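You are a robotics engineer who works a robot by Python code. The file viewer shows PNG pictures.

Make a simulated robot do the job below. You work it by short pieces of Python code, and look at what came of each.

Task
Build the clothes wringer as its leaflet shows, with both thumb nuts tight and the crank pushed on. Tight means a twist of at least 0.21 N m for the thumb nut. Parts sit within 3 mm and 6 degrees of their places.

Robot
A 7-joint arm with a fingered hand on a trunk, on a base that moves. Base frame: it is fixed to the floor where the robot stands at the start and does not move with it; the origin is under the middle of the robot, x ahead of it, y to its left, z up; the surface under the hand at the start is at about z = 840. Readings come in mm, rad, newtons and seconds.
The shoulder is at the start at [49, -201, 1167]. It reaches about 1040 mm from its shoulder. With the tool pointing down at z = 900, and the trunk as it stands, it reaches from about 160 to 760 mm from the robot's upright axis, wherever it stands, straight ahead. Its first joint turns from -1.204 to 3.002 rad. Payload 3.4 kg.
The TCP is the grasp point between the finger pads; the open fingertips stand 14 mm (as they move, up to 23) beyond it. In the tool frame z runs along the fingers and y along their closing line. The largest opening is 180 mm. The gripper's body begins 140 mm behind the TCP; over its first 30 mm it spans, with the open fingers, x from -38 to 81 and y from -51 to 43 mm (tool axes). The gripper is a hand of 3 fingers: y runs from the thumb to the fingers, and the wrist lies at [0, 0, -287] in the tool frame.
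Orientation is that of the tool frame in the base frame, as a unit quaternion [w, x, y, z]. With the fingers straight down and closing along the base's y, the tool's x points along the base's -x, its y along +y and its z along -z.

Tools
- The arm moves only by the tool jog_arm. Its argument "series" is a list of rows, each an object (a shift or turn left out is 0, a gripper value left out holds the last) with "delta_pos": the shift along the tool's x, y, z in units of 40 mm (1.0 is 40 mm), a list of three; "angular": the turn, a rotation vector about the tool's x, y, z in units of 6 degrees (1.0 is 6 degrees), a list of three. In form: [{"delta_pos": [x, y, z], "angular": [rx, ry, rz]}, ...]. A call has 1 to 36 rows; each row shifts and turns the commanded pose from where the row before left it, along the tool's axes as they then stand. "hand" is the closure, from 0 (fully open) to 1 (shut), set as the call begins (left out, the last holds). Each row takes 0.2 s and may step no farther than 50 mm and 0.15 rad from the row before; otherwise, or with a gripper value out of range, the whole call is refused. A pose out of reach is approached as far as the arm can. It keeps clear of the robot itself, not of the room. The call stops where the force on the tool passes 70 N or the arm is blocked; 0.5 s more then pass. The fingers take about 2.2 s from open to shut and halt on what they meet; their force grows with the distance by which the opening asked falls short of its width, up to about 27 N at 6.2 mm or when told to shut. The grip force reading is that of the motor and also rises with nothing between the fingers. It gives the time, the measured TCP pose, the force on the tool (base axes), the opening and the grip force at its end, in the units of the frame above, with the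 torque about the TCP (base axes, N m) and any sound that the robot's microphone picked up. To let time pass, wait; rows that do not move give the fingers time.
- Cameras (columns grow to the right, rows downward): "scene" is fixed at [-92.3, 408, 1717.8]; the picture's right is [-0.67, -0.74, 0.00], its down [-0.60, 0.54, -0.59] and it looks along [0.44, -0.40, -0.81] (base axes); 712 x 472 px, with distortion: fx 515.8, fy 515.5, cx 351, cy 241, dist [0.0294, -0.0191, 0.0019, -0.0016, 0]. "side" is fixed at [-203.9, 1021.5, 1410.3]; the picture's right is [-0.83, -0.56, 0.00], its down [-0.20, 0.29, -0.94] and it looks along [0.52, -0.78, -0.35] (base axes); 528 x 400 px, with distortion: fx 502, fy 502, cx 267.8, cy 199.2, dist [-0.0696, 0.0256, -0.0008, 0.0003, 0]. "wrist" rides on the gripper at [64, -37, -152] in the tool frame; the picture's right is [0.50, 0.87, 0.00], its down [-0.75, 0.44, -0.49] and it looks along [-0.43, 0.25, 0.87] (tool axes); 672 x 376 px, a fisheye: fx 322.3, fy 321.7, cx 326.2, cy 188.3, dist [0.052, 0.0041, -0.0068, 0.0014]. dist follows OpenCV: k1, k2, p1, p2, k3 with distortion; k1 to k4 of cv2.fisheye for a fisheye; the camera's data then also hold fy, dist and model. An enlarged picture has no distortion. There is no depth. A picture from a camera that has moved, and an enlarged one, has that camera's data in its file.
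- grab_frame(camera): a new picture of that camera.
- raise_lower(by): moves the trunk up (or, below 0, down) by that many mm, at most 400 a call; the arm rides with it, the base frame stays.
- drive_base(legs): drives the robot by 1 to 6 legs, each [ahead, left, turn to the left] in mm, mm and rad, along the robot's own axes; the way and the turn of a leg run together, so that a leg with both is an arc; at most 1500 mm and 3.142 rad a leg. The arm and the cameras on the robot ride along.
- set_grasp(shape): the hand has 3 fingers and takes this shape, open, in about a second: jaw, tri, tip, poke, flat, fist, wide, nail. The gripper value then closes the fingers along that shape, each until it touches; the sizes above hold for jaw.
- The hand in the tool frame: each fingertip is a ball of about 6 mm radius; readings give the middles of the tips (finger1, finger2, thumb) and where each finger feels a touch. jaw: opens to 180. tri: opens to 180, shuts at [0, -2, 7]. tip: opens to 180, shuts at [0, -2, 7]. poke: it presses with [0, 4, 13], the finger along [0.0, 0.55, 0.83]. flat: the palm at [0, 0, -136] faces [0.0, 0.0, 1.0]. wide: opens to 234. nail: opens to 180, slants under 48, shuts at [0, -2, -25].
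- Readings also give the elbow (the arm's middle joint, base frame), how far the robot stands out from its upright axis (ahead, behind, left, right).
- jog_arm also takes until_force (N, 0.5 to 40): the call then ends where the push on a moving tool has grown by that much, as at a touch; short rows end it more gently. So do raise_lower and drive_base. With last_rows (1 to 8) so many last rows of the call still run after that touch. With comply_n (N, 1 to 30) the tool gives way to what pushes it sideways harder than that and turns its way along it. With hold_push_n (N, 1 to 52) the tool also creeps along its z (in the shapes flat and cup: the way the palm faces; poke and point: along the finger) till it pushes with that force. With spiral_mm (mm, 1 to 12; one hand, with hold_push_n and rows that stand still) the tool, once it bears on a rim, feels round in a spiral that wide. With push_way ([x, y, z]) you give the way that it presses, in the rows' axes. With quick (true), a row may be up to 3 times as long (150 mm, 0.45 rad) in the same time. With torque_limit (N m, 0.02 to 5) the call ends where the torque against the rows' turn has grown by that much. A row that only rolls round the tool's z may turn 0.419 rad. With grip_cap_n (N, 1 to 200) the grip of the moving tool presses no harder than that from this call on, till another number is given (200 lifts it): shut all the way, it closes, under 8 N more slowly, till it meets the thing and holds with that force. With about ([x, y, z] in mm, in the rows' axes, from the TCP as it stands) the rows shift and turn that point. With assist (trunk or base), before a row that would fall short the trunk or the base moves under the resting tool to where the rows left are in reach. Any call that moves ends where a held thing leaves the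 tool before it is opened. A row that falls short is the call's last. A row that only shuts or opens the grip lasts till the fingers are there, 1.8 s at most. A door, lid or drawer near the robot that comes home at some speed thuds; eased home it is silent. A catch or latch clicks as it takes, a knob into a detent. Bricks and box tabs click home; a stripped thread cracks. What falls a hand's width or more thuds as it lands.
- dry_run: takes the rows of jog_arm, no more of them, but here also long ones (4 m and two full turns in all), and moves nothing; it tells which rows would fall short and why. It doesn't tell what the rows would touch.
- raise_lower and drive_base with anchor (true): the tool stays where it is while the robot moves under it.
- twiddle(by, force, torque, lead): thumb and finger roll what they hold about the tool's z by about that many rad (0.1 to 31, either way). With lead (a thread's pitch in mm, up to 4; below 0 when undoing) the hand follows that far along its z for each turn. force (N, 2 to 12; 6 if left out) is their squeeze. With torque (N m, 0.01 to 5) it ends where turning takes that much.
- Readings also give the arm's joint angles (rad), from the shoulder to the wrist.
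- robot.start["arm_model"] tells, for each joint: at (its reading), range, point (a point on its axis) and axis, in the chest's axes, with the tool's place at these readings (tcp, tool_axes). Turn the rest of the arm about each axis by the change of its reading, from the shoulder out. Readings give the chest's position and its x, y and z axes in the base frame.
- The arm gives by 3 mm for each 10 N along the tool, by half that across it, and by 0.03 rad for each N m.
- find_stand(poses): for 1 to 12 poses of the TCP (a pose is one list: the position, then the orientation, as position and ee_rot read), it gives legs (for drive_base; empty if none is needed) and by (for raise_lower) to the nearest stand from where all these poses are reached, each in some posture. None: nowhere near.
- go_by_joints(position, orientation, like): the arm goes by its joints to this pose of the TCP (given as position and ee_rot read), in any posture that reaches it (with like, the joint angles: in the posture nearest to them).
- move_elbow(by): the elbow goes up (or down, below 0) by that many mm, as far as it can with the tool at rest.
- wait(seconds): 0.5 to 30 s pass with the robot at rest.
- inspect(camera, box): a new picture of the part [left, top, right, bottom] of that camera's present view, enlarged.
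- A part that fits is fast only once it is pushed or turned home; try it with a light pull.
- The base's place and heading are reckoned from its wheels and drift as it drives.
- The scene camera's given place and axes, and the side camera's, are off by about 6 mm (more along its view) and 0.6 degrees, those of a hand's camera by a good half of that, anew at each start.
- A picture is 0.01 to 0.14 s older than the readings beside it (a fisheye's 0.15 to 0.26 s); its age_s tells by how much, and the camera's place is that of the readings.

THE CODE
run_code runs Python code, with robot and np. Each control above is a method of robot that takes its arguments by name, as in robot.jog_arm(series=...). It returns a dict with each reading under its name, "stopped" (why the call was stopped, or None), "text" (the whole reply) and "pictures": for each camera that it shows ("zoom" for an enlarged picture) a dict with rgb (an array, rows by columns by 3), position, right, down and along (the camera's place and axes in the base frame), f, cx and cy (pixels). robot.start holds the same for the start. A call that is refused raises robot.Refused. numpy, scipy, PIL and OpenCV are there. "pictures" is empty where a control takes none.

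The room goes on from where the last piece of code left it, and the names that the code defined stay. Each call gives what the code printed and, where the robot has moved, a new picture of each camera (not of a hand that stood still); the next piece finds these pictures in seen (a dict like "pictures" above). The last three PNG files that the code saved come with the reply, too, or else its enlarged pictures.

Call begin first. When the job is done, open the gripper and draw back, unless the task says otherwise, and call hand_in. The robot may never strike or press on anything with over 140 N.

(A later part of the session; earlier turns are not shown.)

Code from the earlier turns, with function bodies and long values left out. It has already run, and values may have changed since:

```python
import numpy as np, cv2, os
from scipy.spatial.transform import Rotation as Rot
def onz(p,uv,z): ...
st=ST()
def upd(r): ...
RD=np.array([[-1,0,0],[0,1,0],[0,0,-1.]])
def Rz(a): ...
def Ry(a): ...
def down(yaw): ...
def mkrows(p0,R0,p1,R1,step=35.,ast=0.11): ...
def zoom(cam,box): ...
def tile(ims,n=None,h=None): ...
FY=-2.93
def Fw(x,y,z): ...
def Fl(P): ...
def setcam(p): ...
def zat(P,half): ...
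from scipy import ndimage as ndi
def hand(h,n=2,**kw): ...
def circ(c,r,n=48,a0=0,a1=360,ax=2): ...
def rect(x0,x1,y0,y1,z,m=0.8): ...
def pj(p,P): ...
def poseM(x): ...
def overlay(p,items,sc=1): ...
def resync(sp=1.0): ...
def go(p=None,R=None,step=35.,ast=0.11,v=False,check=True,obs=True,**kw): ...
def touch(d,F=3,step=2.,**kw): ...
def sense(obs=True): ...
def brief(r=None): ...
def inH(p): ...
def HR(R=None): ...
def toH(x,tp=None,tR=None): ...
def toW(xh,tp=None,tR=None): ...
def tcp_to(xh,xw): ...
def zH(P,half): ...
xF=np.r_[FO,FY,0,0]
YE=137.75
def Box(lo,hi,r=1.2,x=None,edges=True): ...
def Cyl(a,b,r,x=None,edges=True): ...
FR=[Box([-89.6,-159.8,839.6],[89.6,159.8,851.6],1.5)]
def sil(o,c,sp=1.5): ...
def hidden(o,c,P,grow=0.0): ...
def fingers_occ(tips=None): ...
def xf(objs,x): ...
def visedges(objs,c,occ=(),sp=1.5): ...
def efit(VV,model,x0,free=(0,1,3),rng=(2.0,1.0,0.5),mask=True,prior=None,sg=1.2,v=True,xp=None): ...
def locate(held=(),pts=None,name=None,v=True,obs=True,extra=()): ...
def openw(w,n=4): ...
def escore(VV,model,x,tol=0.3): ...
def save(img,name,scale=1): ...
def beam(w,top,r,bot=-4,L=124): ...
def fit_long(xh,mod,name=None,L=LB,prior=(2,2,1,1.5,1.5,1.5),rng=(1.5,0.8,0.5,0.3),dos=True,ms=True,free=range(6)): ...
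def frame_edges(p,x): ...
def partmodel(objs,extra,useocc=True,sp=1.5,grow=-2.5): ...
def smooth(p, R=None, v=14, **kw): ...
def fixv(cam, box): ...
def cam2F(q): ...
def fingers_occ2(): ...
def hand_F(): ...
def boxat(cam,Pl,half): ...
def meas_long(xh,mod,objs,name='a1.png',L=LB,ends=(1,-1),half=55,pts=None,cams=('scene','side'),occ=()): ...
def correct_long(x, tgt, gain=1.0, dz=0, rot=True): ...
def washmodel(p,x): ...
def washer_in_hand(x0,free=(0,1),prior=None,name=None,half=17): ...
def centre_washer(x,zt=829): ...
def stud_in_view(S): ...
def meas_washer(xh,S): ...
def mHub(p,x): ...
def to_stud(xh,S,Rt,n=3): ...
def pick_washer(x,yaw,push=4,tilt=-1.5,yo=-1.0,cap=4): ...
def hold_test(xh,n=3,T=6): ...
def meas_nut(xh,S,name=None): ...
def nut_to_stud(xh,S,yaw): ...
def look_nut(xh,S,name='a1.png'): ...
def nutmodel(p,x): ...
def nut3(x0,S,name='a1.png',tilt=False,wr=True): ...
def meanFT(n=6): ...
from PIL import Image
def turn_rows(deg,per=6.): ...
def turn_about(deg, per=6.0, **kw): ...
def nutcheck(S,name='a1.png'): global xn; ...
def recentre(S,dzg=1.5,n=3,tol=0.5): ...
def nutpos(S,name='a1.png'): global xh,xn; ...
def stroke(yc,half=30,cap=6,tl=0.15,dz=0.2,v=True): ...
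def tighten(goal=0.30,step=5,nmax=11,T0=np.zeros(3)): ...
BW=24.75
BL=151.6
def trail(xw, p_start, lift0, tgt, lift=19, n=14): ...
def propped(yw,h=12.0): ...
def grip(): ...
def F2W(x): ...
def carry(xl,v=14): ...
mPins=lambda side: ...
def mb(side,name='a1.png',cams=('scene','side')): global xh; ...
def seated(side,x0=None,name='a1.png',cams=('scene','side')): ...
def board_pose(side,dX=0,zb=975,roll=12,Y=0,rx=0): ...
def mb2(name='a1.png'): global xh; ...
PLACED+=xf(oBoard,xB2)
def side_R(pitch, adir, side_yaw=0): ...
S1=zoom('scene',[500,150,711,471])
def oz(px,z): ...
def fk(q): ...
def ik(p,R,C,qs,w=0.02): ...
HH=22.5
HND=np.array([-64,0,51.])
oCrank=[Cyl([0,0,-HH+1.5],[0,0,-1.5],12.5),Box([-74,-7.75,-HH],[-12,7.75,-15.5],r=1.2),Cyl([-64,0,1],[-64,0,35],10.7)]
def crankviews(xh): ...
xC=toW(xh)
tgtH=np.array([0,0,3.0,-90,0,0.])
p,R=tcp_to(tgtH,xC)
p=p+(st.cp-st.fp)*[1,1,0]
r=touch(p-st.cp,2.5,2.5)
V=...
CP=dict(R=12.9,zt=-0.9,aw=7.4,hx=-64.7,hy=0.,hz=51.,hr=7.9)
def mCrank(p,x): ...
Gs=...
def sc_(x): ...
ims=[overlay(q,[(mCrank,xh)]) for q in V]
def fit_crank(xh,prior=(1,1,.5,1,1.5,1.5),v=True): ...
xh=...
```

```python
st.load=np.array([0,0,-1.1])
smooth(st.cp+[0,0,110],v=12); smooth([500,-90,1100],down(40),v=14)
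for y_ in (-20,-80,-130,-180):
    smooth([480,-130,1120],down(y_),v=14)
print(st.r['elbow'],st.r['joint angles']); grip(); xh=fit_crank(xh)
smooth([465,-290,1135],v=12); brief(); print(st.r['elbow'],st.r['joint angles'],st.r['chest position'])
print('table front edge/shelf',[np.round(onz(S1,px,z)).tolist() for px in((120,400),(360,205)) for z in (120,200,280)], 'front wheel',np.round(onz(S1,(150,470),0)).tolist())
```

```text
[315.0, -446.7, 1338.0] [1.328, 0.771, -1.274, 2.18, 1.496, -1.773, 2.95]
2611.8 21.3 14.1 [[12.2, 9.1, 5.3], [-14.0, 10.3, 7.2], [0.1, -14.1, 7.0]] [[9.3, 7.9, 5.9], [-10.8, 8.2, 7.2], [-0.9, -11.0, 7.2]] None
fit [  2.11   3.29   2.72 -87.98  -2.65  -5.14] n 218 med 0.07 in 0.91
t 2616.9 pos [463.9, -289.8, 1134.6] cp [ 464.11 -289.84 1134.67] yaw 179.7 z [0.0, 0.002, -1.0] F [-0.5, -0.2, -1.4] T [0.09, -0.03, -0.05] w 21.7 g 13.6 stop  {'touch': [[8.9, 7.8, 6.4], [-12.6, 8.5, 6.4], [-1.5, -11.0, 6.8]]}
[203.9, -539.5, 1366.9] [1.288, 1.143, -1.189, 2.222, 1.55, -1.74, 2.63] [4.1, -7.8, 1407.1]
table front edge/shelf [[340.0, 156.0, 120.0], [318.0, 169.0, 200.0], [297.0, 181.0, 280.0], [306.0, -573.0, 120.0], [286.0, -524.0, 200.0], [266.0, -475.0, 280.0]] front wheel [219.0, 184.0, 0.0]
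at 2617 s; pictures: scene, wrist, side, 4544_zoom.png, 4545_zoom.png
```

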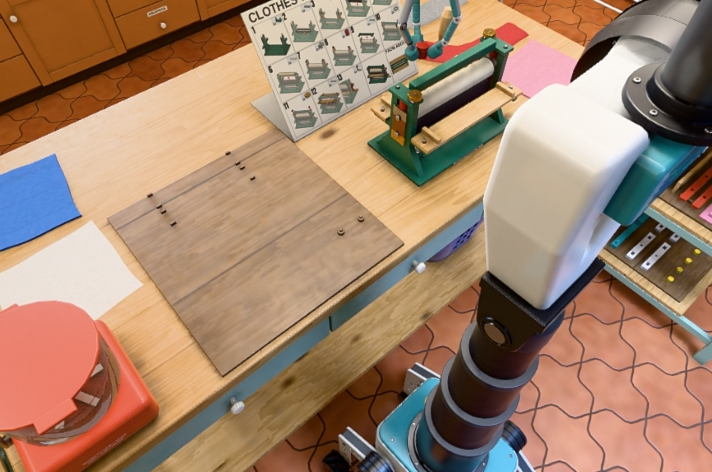

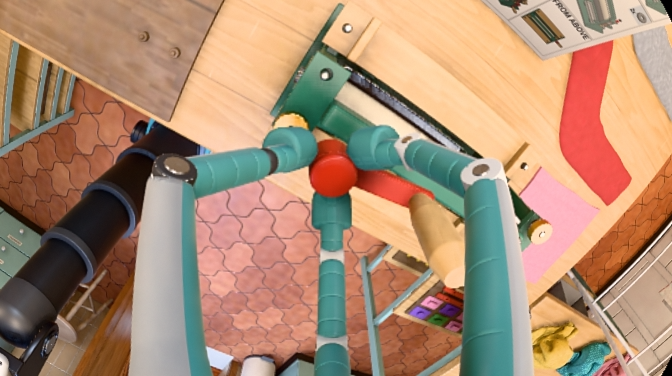

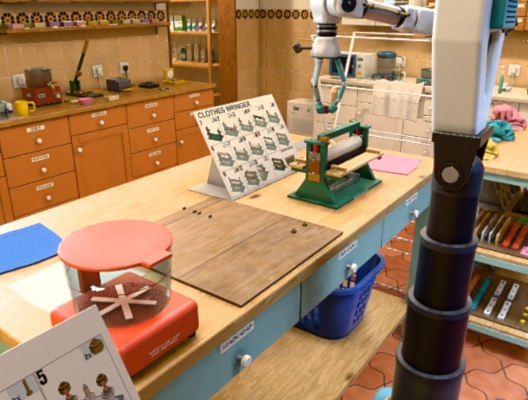

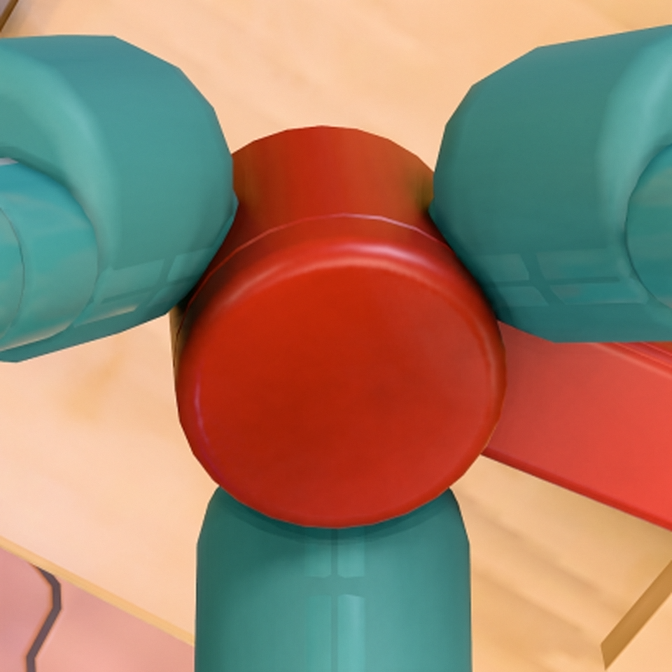

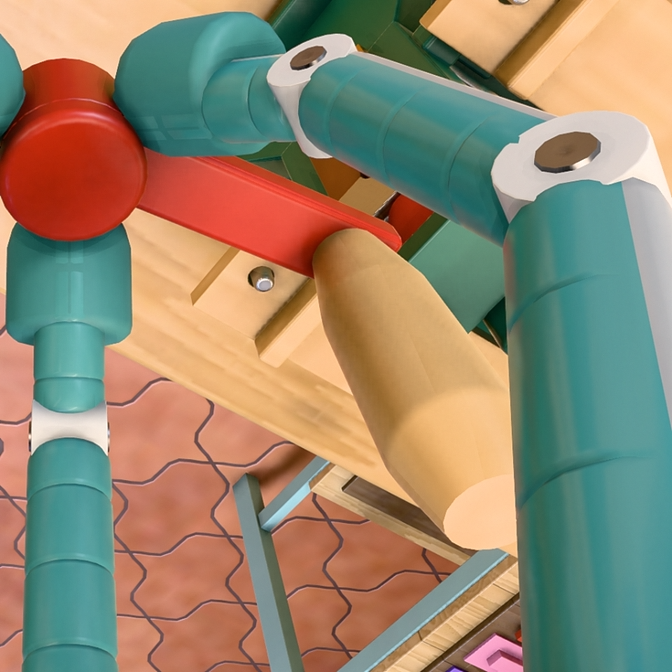

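```python
r=upd(robot.drive_base(legs=[[-30,-360,0]])); print(r['text']); resync()
xh=fit_crank(xh)
W2=st.w; Image.fromarray(W2['rgb']).resize((1344,752),Image.LANCZOS).save('a0.png')
```

```text
clock: 2619.4
position: [431.4, -637.8, 1135.0]
ee_rot: [0.001, 1.0, -0.004, 0.0]
contact_force: [0.7, 0.4, -0.8]
wrist_torque: [0.05, 0.04, 0.01]
width: 21.7
finger_force: 13.7
shape: tip
fingertips: [[12.2, 9.1, 5.3], [-14.8, 10.3, 7.2], [0.1, -14.1, 7.0]]
touch: [[8.6, 9.2, 6.0], [-12.4, 8.5, 6.7], [-1.0, -10.7, 7.0]]
joint angles: [1.29, 1.138, -1.189, 2.225, 1.55, -1.745, 2.637]
elbow: [172.8, -887.7, 1366.1]
trunk travel left (down, up): [-512.0, 30.0]
robot x, y, heading: [-29.2, -350.5, -0.004]
stands out: [550.0, 258.0, 257.0, 618.0]
chest position: [-29.5, -356.3, 1405.1]
chest axes: [[1.0, -0.0044, -0.0028], [0.0045, 1.0, 0.0027], [0.0027, -0.0027, 1.0]]
fit [  2.38   3.62   2.22 -88.27  -2.49  -6.49] n 218 med 0.06 in 0.94
at 2620 s; pictures: scene, wrist, side, a0.png
```

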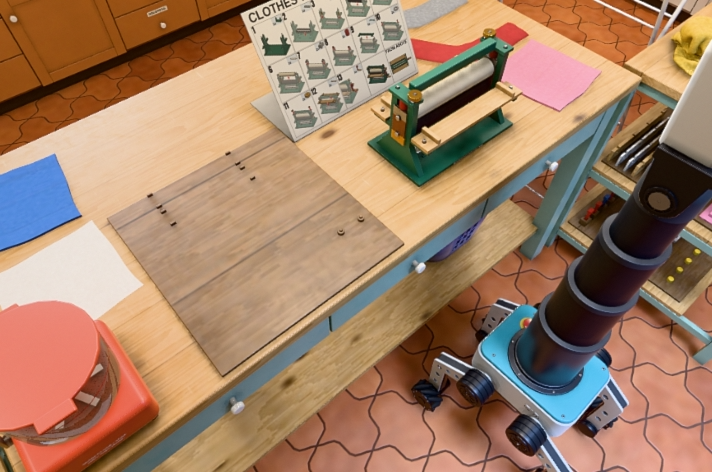

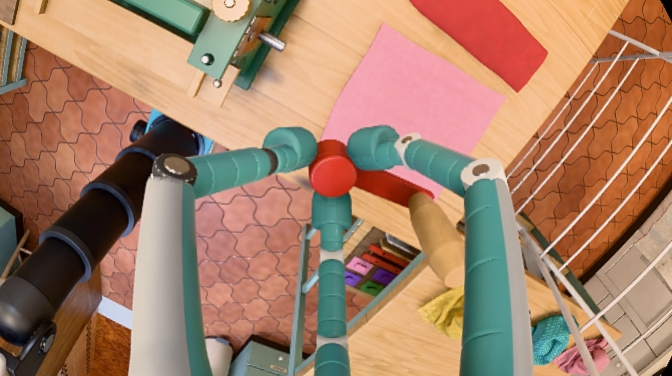

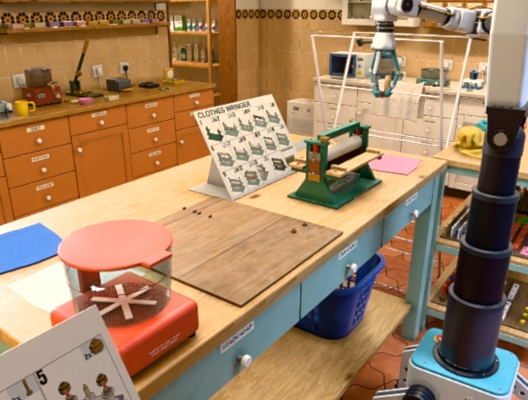

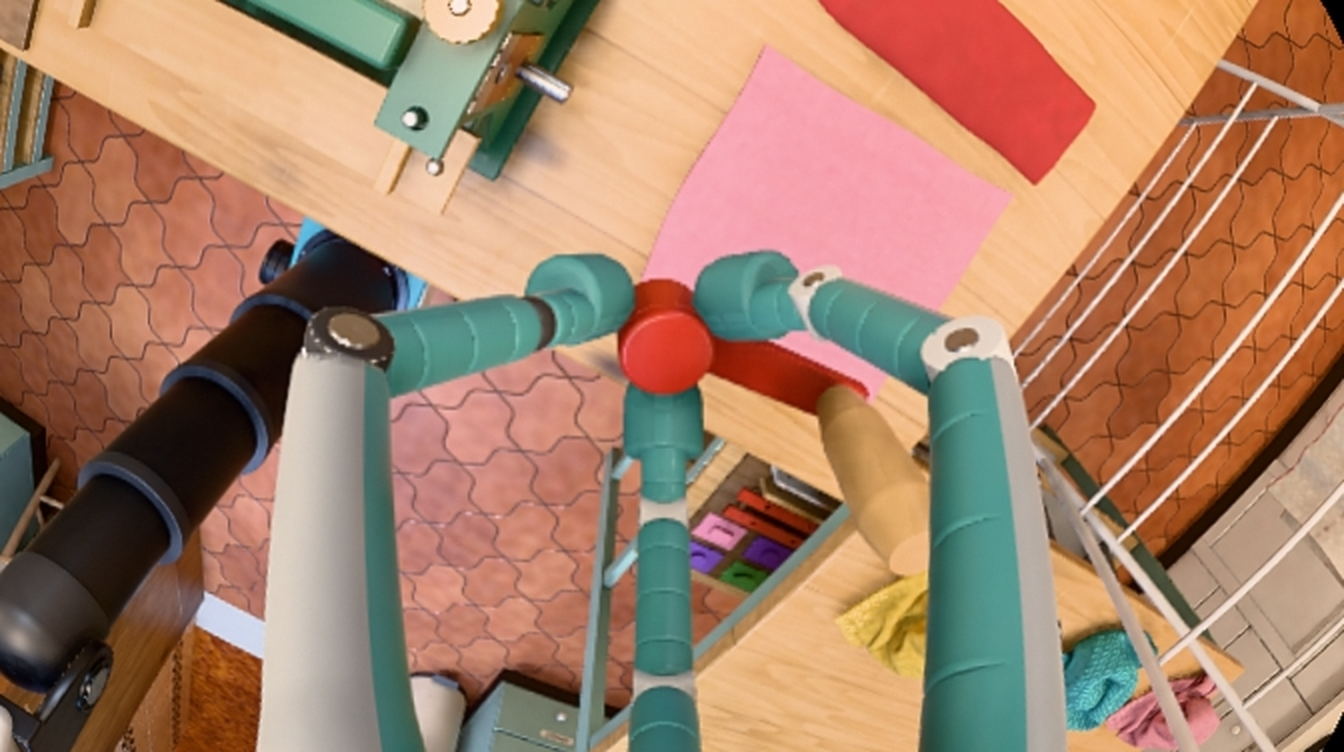

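```python
sd=seen['side']; sd=dict(robot.start['pictures']['side'],rgb=sd['rgb'])
def rayv(p,uv):
    P=onz(p,uv,p['position'][2]-100); d=P-np.array(p['position']); return np.array(p['position'],float),d/np.linalg.norm(d)
# plane through the wrist camera and the rack's near leg, cut with side-camera rays on that leg
o,d1=rayv(W2,(1075/2,525/2)); _,d2=rayv(W2,(1190/2,745/2)); n=np.cross(d1,d2)
for uv in((442,39),(441,70),(441,100),(441,140)):
    o2,d=rayv(sd,uv); print(uv,np.round(o2+d*((o-o2)@n)/(d@n)).tolist())
def relocate(held,pts,rg=8,name=None):
    VV=[inH(zat(P,h)) for P,h in pts]; objs=xf(FR+PLACED,toH(xF)); occ=fingers_occ()+list(held)
    mo=visedges(objs,VV[0]['position'],occ); mo=mo[(mo[:,:3]-VV[0]['position'])@VV[0]['along']>30]
    Gs=[np.minimum(np.sqrt(sum(ndi.gaussian_gradient_magnitude(q['rgb'][...,k].astype(np.float32),2.0)**2 for k in range(3))),8) for q in VV]; C=[]
    Hm=HR(st.fR)
    for a in np.arange(-rg,rg+.1,1):
        for b in np.arange(-rg,rg+.1,1):
            d=Hm.T@[a,b,0]; s=0
            for q,g in zip(VV,Gs): u=pj(q,mo[:,:3]+d); s+=ndi.map_coordinates(g,[u[:,1],u[:,0]],order=1).sum()
            C.append((s,a,b))
    s,a,b=max(C); print('shift',a,b); st.fp=st.fp-[a,b,0]; st.w=setcam(st.w)
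sense(False); f0=st.fp.copy(); R0=st.fR.copy(); PTS=[(Fw(0,-YE,1020),55),(Fw(-30,-YE,940),90)]
relocate(xf(oCrank,xh),PTS,rg=12)
locate(xf(oCrank,xh),pts=PTS,obs=False); locate(xf(oCrank,xh),pts=PTS,obs=False,name='a1.png')
DRIFT=st.fp-f0; print('drift',DRIFT,np.degrees(Rot.from_matrix(st.fR@R0.T).as_rotvec()))
```

```text
(442, 39) [360.0, -1047.0, 1309.0]
(441, 70) [360.0, -1078.0, 1187.0]
(441, 100) [356.0, -1117.0, 1061.0]
(441, 140) [351.0, -1174.0, 879.0]
shift -2.0 4.0
fit [ 0.01  0.78 -0.02 -0.   -0.13 -0.06] n 1247 med 0.17 in 0.59
fit [-0.1   0.49 -0.02 -0.02 -0.1  -0.02] n 1250 med 0.13 in 0.62
drift [ 1.93 -2.73 -0.33] [-0.23 -0.08  0.02]
at 2620 s; pictures: scene, wrist, side, a1.png
```

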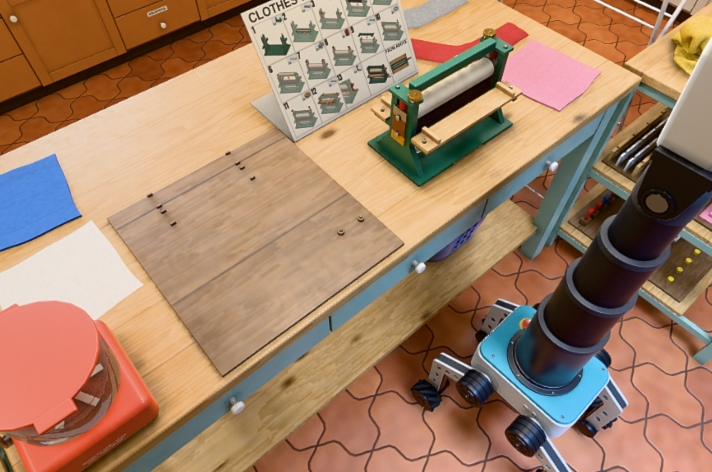

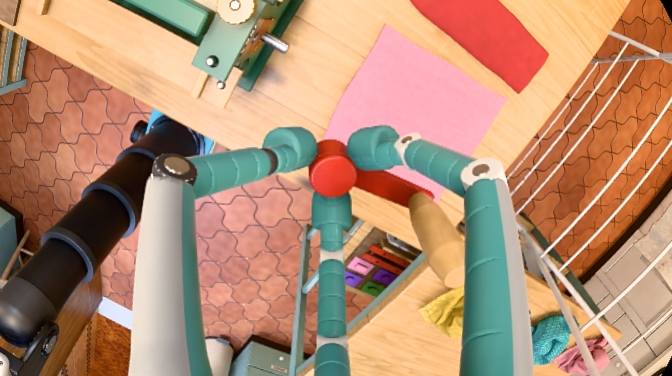

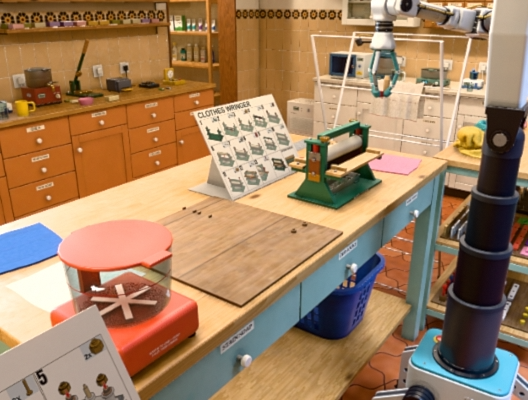

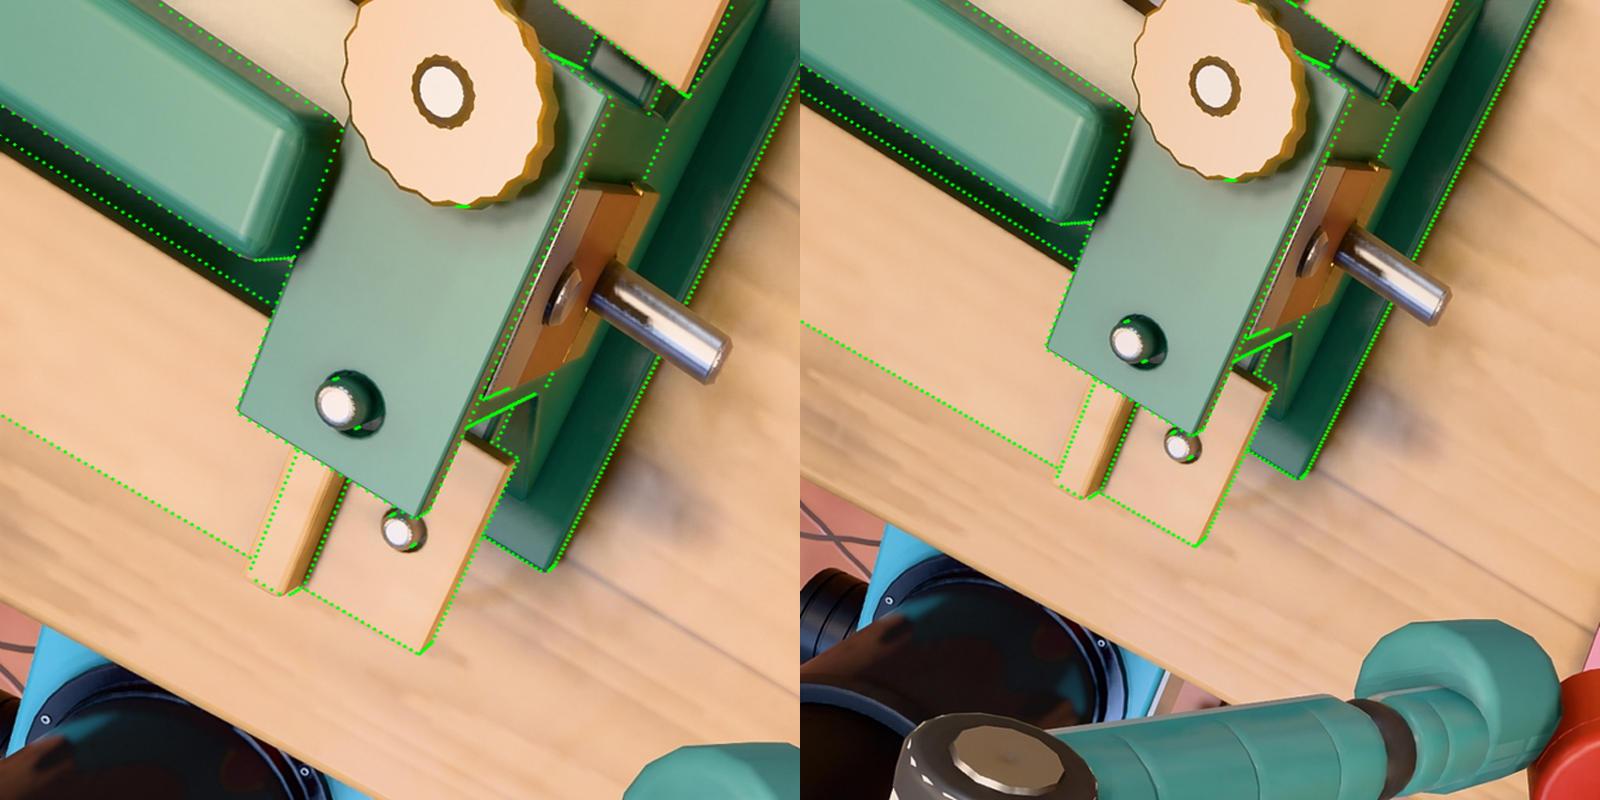

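```python
SV=[cam2F(inH(zat(Fw(0,-168,937),24)))]
r=upd(robot.raise_lower(by=-110,anchor=True)); print(r['text']); resync()
Rend=side_R(0,90); Pmid=Fw(0,-232,1075)-DRIFT
rows=mkrows(st.cp,st.cR,Pmid,Rend,step=35,ast=0.11); print(len(rows)); print(robot.dry_run(series=rows)['text'])
rows2=rows+mkrows(Pmid,Rend,Fw(0,-228,937)-DRIFT,Rend)+mkrows(Fw(0,-228,937),Rend,Fw(0,-178,937),Rend); print(robot.dry_run(series=rows2)['text'])
```

```text
clock: 2622.9
position: [431.3, -643.4, 1134.9]
ee_rot: [-0.001, 1.0, -0.006, -0.001]
contact_force: [-0.6, 0.4, -1.2]
wrist_torque: [0.04, 0.02, 0.0]
width: 21.5
finger_force: 13.6
shape: tip
fingertips: [[12.9, 9.9, 6.3], [-13.3, 9.3, 7.3], [0.1, -14.1, 7.0]]
touch: [[8.9, 7.6, 6.0], [-11.4, 8.4, 5.9], [-1.3, -10.7, 7.0]]
joint angles: [1.503, 1.105, -1.086, 2.173, 1.778, -1.93, 2.672]
elbow: [185.0, -883.4, 1296.5]
trunk travel left (down, up): [-402.0, 140.0]
robot x, y, heading: [-29.6, -351.9, -0.007]
stands out: [551.0, 259.0, 257.0, 618.0]
chest position: [-23.8, -359.6, 1296.0]
chest axes: [[0.9998, -0.0044, -0.0169], [0.0045, 1.0, 0.0052], [0.0168, -0.0053, 0.9998]]
15
every row is in reach
fingertips at the last pose, as now bent (base frame): [[461.0, -626.0, 1067.0], [434.0, -624.0, 1066.0], [448.0, -624.0, 1091.0]]
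every row is in reach
fingertips at the last pose, as now bent (base frame): [[464.0, -572.0, 929.0], [437.0, -570.0, 928.0], [451.0, -570.0, 953.0]]
at 2623 s; pictures: scene, wrist, side, 4564_zoom.png
```

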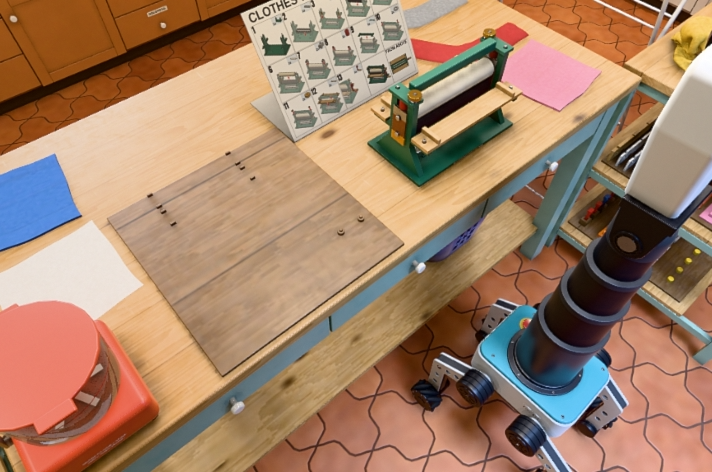

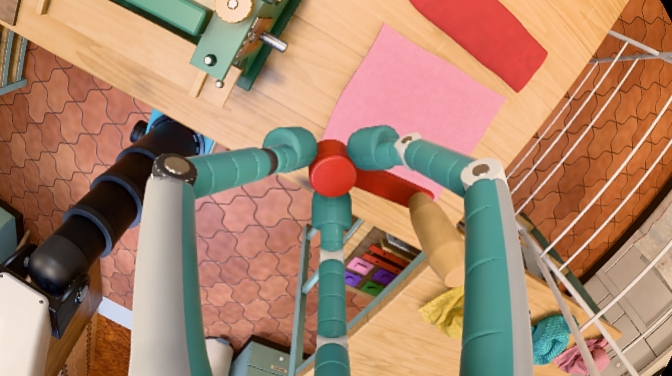

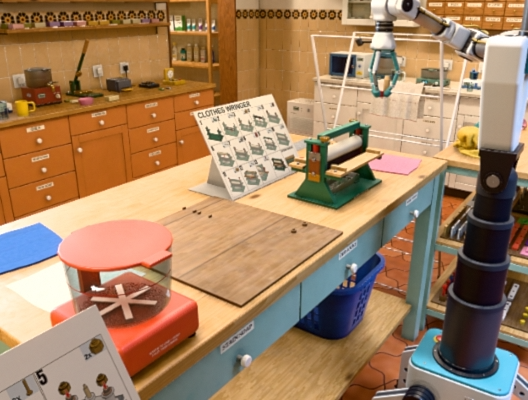

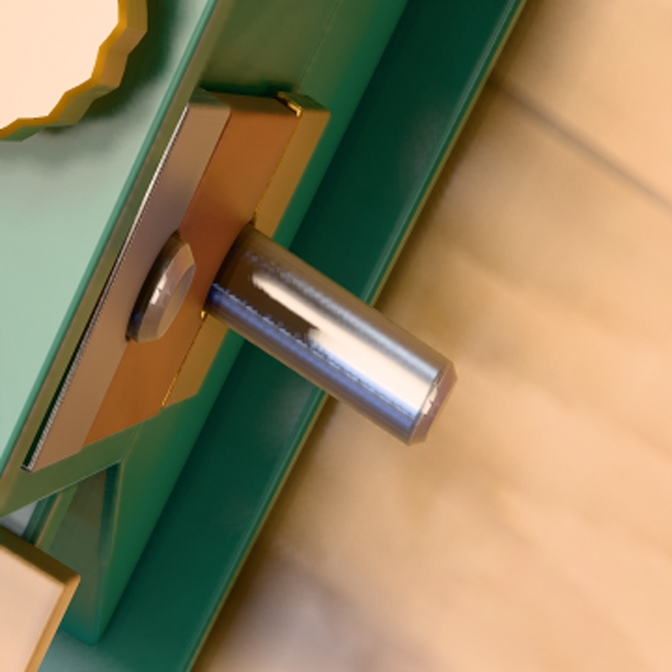

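```python
for pitch,zz in ((60,1115),(30,1095),(0,1070)):
    smooth(Fw(0,-235,zz)-DRIFT,side_R(pitch,90),v=8); print(pitch,st.r['position'],st.r['elbow'],st.r['joint angles'],st.r['contact_force'])
    el=st.r['elbow']
    if el[1]<-1000 or el[2]<960: print('elbow!'); break
grip(); xh=fit_crank(xh,prior=(1,1,1,2,3,3))
```

```text
60 [449.4, -633.7, 1116.2] [109.8, -921.3, 1292.0] [1.358, 1.328, -1.072, 2.026, 2.021, -1.482, 2.342] [-0.3, -0.1, -1.1]
30 [446.5, -633.8, 1094.7] [68.0, -929.5, 1279.4] [1.127, 1.426, -1.077, 1.789, 2.505, -1.267, 1.822] [-0.5, -0.3, -2.0]
0 [446.2, -635.4, 1070.0] [84.8, -909.8, 1188.4] [0.511, 1.223, -0.599, 1.445, 2.854, -1.452, 1.461] [0.7, -0.1, -1.5]
2636.9 22.0 14.2 [[11.9, 9.9, 5.9], [-15.6, 10.5, 6.2], [0.6, -14.4, 6.7]] [[8.6, 8.7, 6.3], [-12.0, 9.0, 6.4], [-0.8, -10.2, 7.1]] None
fit [  2.55   3.81   2.33 -87.99  -1.4   -6.04] n 215 med 0.06 in 0.96
at 2637 s; pictures: scene, wrist, side, 4577_zoom.png, 4578_zoom.png
```

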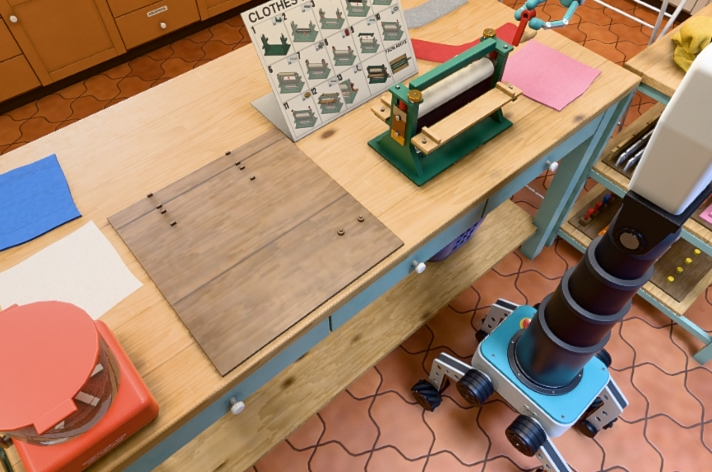

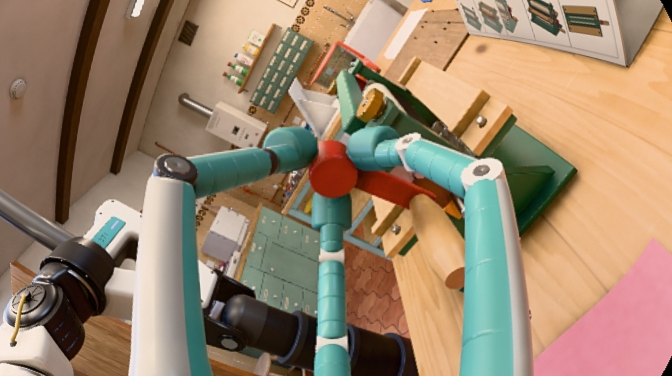

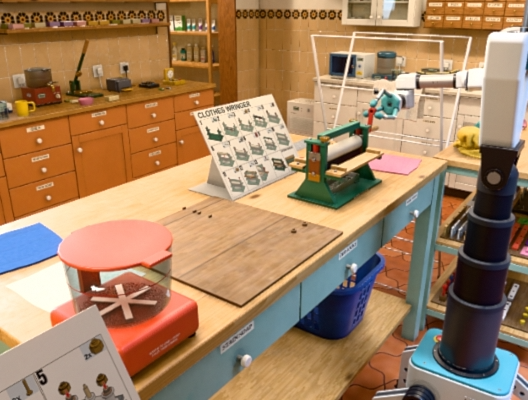

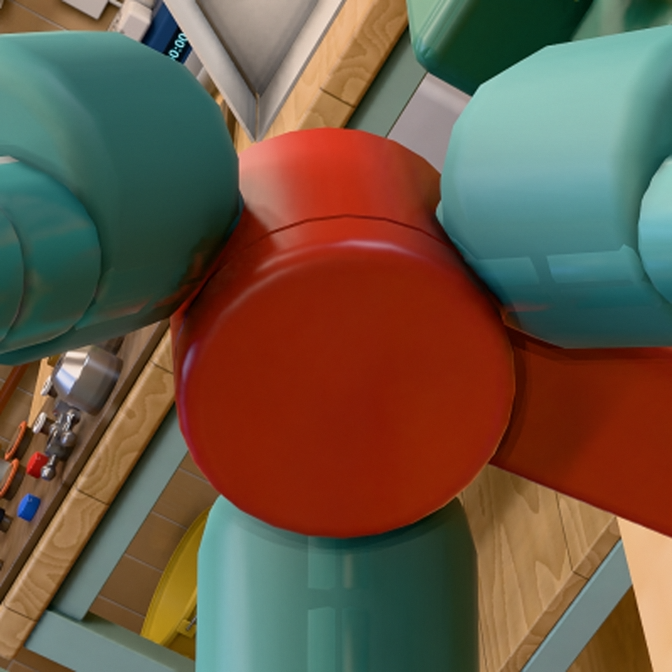

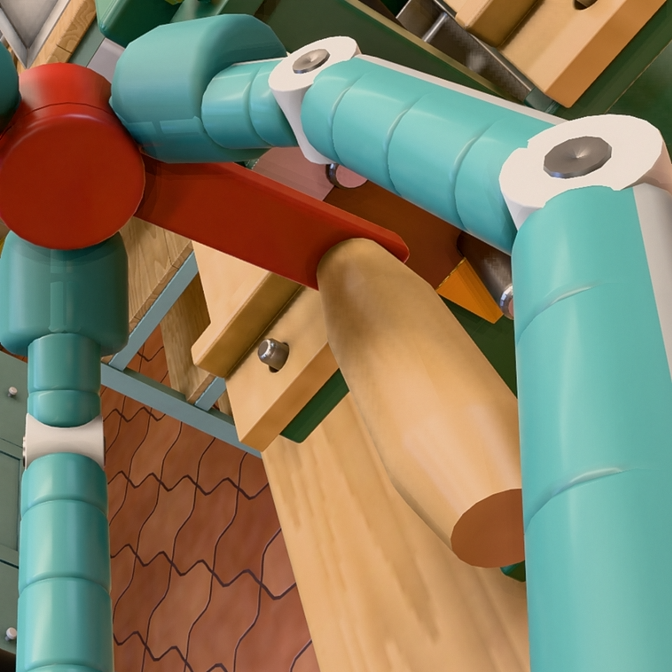

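```python
def crank_tcp(Yface,X=0,Zc=937,ang=0):
    # hub's open face centre at (X,Yface,Zc) in frame coordinates, bore along +Y', arm hanging down
    Rc=Rz(FY)@Ry(ang)@np.c_[[0,0,1],[-1,0,0],[0,-1,0]]   # local x up (arm = -x), local z outward
    face=Fw(X,Yface,Zc); t=face+Rc@[0,0,HH]
    th,Rh=poseM(xh); H=Rc@Rh.T; return t-H@th,H@RD
print(np.linalg.det(np.c_[[0,0,1],[-1,0,0],[0,-1,0]]))
p,R=crank_tcp(-215,Zc=1050); smooth(p-DRIFT,R,v=5); print(st.r['joint angles'],st.r['elbow'])
xh=fit_crank(xh,prior=(1,1,1,2,3,3))
def crankF():
    th,Rh=poseM(xh); H=HR(st.fR); t=Fl(st.fp+H@th); R=Rz(-FY)@H@Rh; return t,R
PTS=[(Fw(40,-YE,960),70),(Fw(0,-YE,960),130)]
st.fp=st.fp+DRIFT; st.w=setcam(st.w)
locate(xf(oCrank,xh),pts=PTS,obs=False,name='a2.png'); t,R=crankF(); print('face',t+R@[0,0,-HH],'axis',-R[:,2],'arm',-R[:,0])
FV=[fixv(c,boxat(c,t+[0,10,-28],58)) for c in('scene','side')]
def wmodel(t,R):
    mo=np.vstack([circ([0,0,-HH],12.5,50),circ([0,0,-HH],6.4,36),rect(-74,-12,-8,8,-HH),circ(HND,7.9,30),circ([0,0,0],12.5,30)]); return np.c_[mo[:,:3]@R.T+t,mo[:,3:]@R.T]
save(tile([overlay(q,[(wmodel(t,R),np.zeros(6))]) for q in FV],2,700),'a1.png')
```

```text
1.0
[0.457, 1.182, -0.464, 1.48, 2.684, -1.459, 1.604] [82.6, -903.0, 1173.5]
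fit [  1.71   3.32   3.46 -86.68   0.11  -4.98] n 224 med 0.04 in 0.99
fit [-1.17 -0.49  0.09  0.06 -0.04  0.11] n 2155 med 0.19 in 0.61
face [  -0.32 -215.84 1051.13] axis [-0.03  1.   -0.02] arm [ 0.02 -0.02 -1.  ]
at 2640 s; pictures: scene, wrist, side, a2.png, a1.png
```

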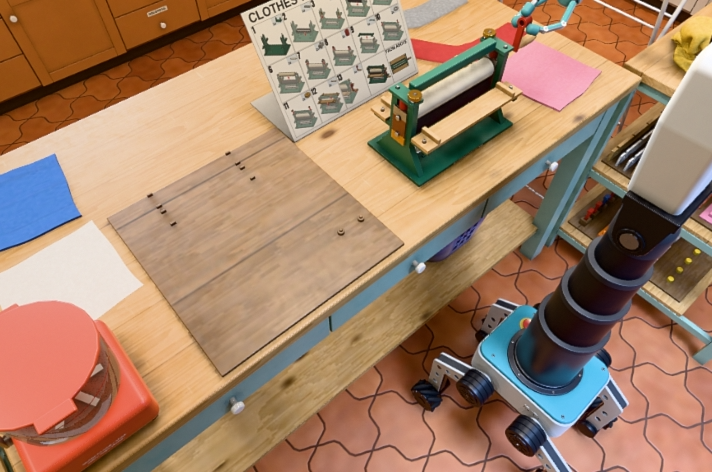

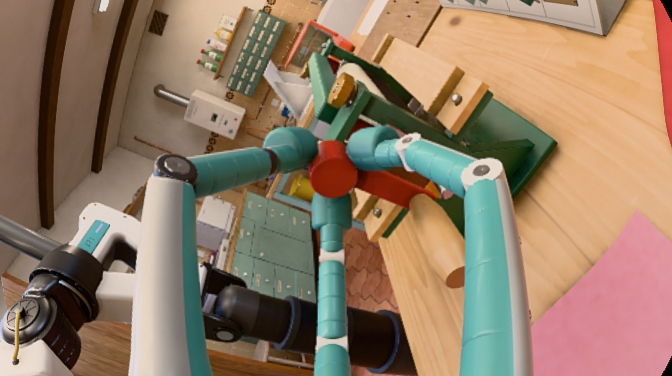

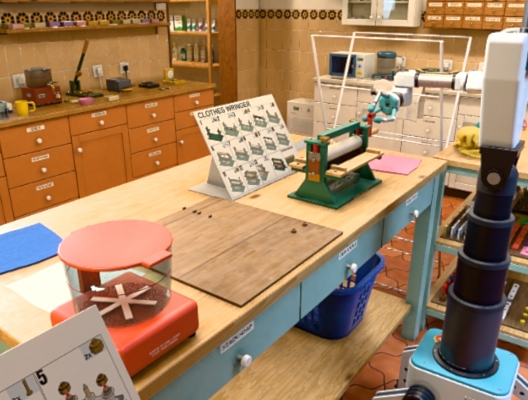

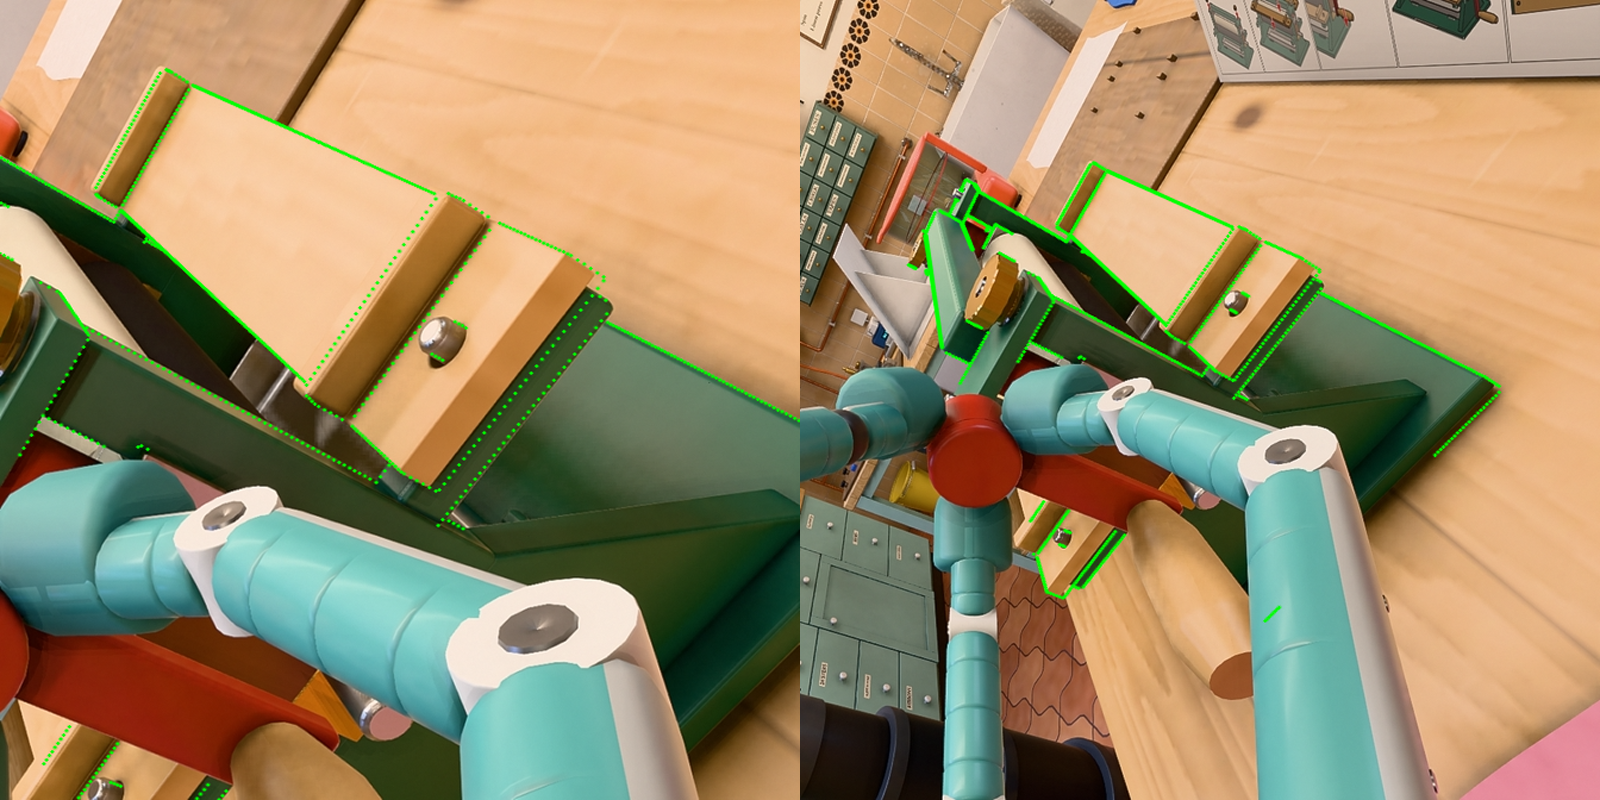

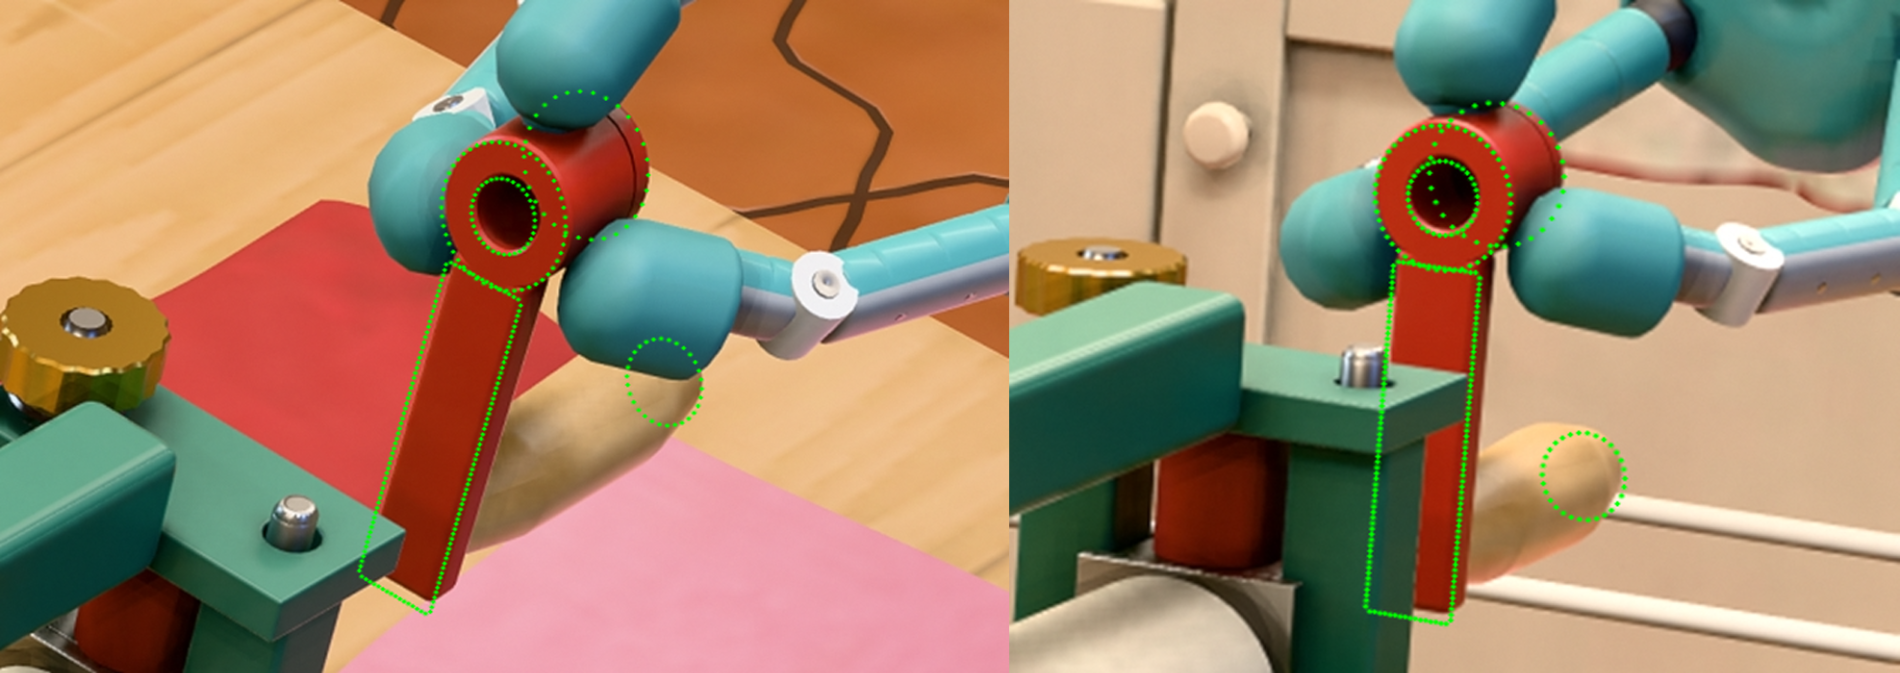

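```python
for o in PLACED:
    if o['k']=='b' and abs(o['hi'][1]-BL)<0.01 and abs(o['lo'][2]+10)<0.01: o['lo']=np.array([-BW,-BL,-8.8])
    if o['k']=='b' and abs(o['hi'][2]-11)<0.01 and abs(o['hi'][0]-BW)<0.01: o['hi']=np.array([o['hi'][0],o['hi'][1],12.0])
FV2=[fixv(c,boxat(c,t+R@[0,0,-HH],20)) for c in('scene','side')]
face=t+R@[0,0,-HH]
for rr in (6.3,6.5,6.8):
    mo=circ([0,0,0],rr,60); mo=np.c_[mo[:,:3]@R.T,mo[:,3:]@R.T]; xx=efit(FV2,mo,np.r_[face,0,0,0],free=(0,1,2),rng=(1.3,0.7,0.4),mask=False,prior=[3,1.5,3]); print(rr,xx[:3]-face,escore(FV2,mo,xx))
ov=[overlay(q,[(mo,xx)]) for q in FV2]
def cmeas(name=None,v=True,pts=None):
    global xh
    xh=fit_crank(xh,prior=(1,1,.4,2,2,2),v=v); st.fp=st.fp+DRIFT; st.w=setcam(st.w)
    pts=pts or [(Fw(40,-YE,950),65),(Fw(0,-YE,950),125)]
    locate(xf(oCrank,xh),pts=pts,obs=False,v=False); locate(xf(oCrank,xh),pts=pts,obs=False,v=v,name=name)
    t,R=crankF(); st.face=t+R@[0,0,-HH]; st.ax=-R[:,2]; print('face',st.face,'axis deg X,Z',np.degrees(st.ax[[0,2]]),'arm X deg',np.degrees(-R[0,0])); return st.face
p,R=crank_tcp(-213,Zc=990); smooth(p-DRIFT,R,v=6); print(st.r['joint angles'],st.r['elbow'])
p,R=crank_tcp(-213,Zc=955); smooth(p-DRIFT,R,v=5,until_force=4); print(st.r['joint angles'],st.r['elbow'])
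cmeas('a2.png'); SV.append(cam2F(inH(zat(Fw(0,-172,937),24))))
save(tile(ov+[SV[-1]['rgb'],zoom('side',[340,100,500,215])['rgb']],2,600),'a1.png')
```

```text
fit [  -0.58 -216.28 1052.11    0.      0.      0.  ] n 120 med 0.07 in 0.87
6.3 [-0.27 -0.44  0.98] 11.822898
fit [  -0.71 -215.86 1052.36    0.      0.      0.  ] n 120 med 0.14 in 0.85
6.5 [-0.39 -0.02  1.22] 11.479067
fit [  -0.48 -216.11 1051.64    0.      0.      0.  ] n 119 med 0.08 in 0.88
6.8 [-0.16 -0.28  0.5 ] 11.588135
[0.407, 1.101, -0.48, 1.386, 2.646, -1.471, 1.518] [88.8, -888.4, 1142.7]
[0.403, 1.042, -0.492, 1.309, 2.602, -1.501, 1.47] [96.9, -880.8, 1122.7]
fit [  1.77   2.95   3.59 -87.27   0.04  -4.66] n 215 med 0.03 in 1.00
fit [ 0.02  0.31 -0.    0.05 -0.03  0.01] n 2264 med 0.20 in 0.65
face [  -0.65 -213.59  955.75] axis deg X,Z [-0.   -0.02] arm X deg -0.7577748426183605
at 2646 s; pictures: scene, wrist, side, a2.png, a1.png
```

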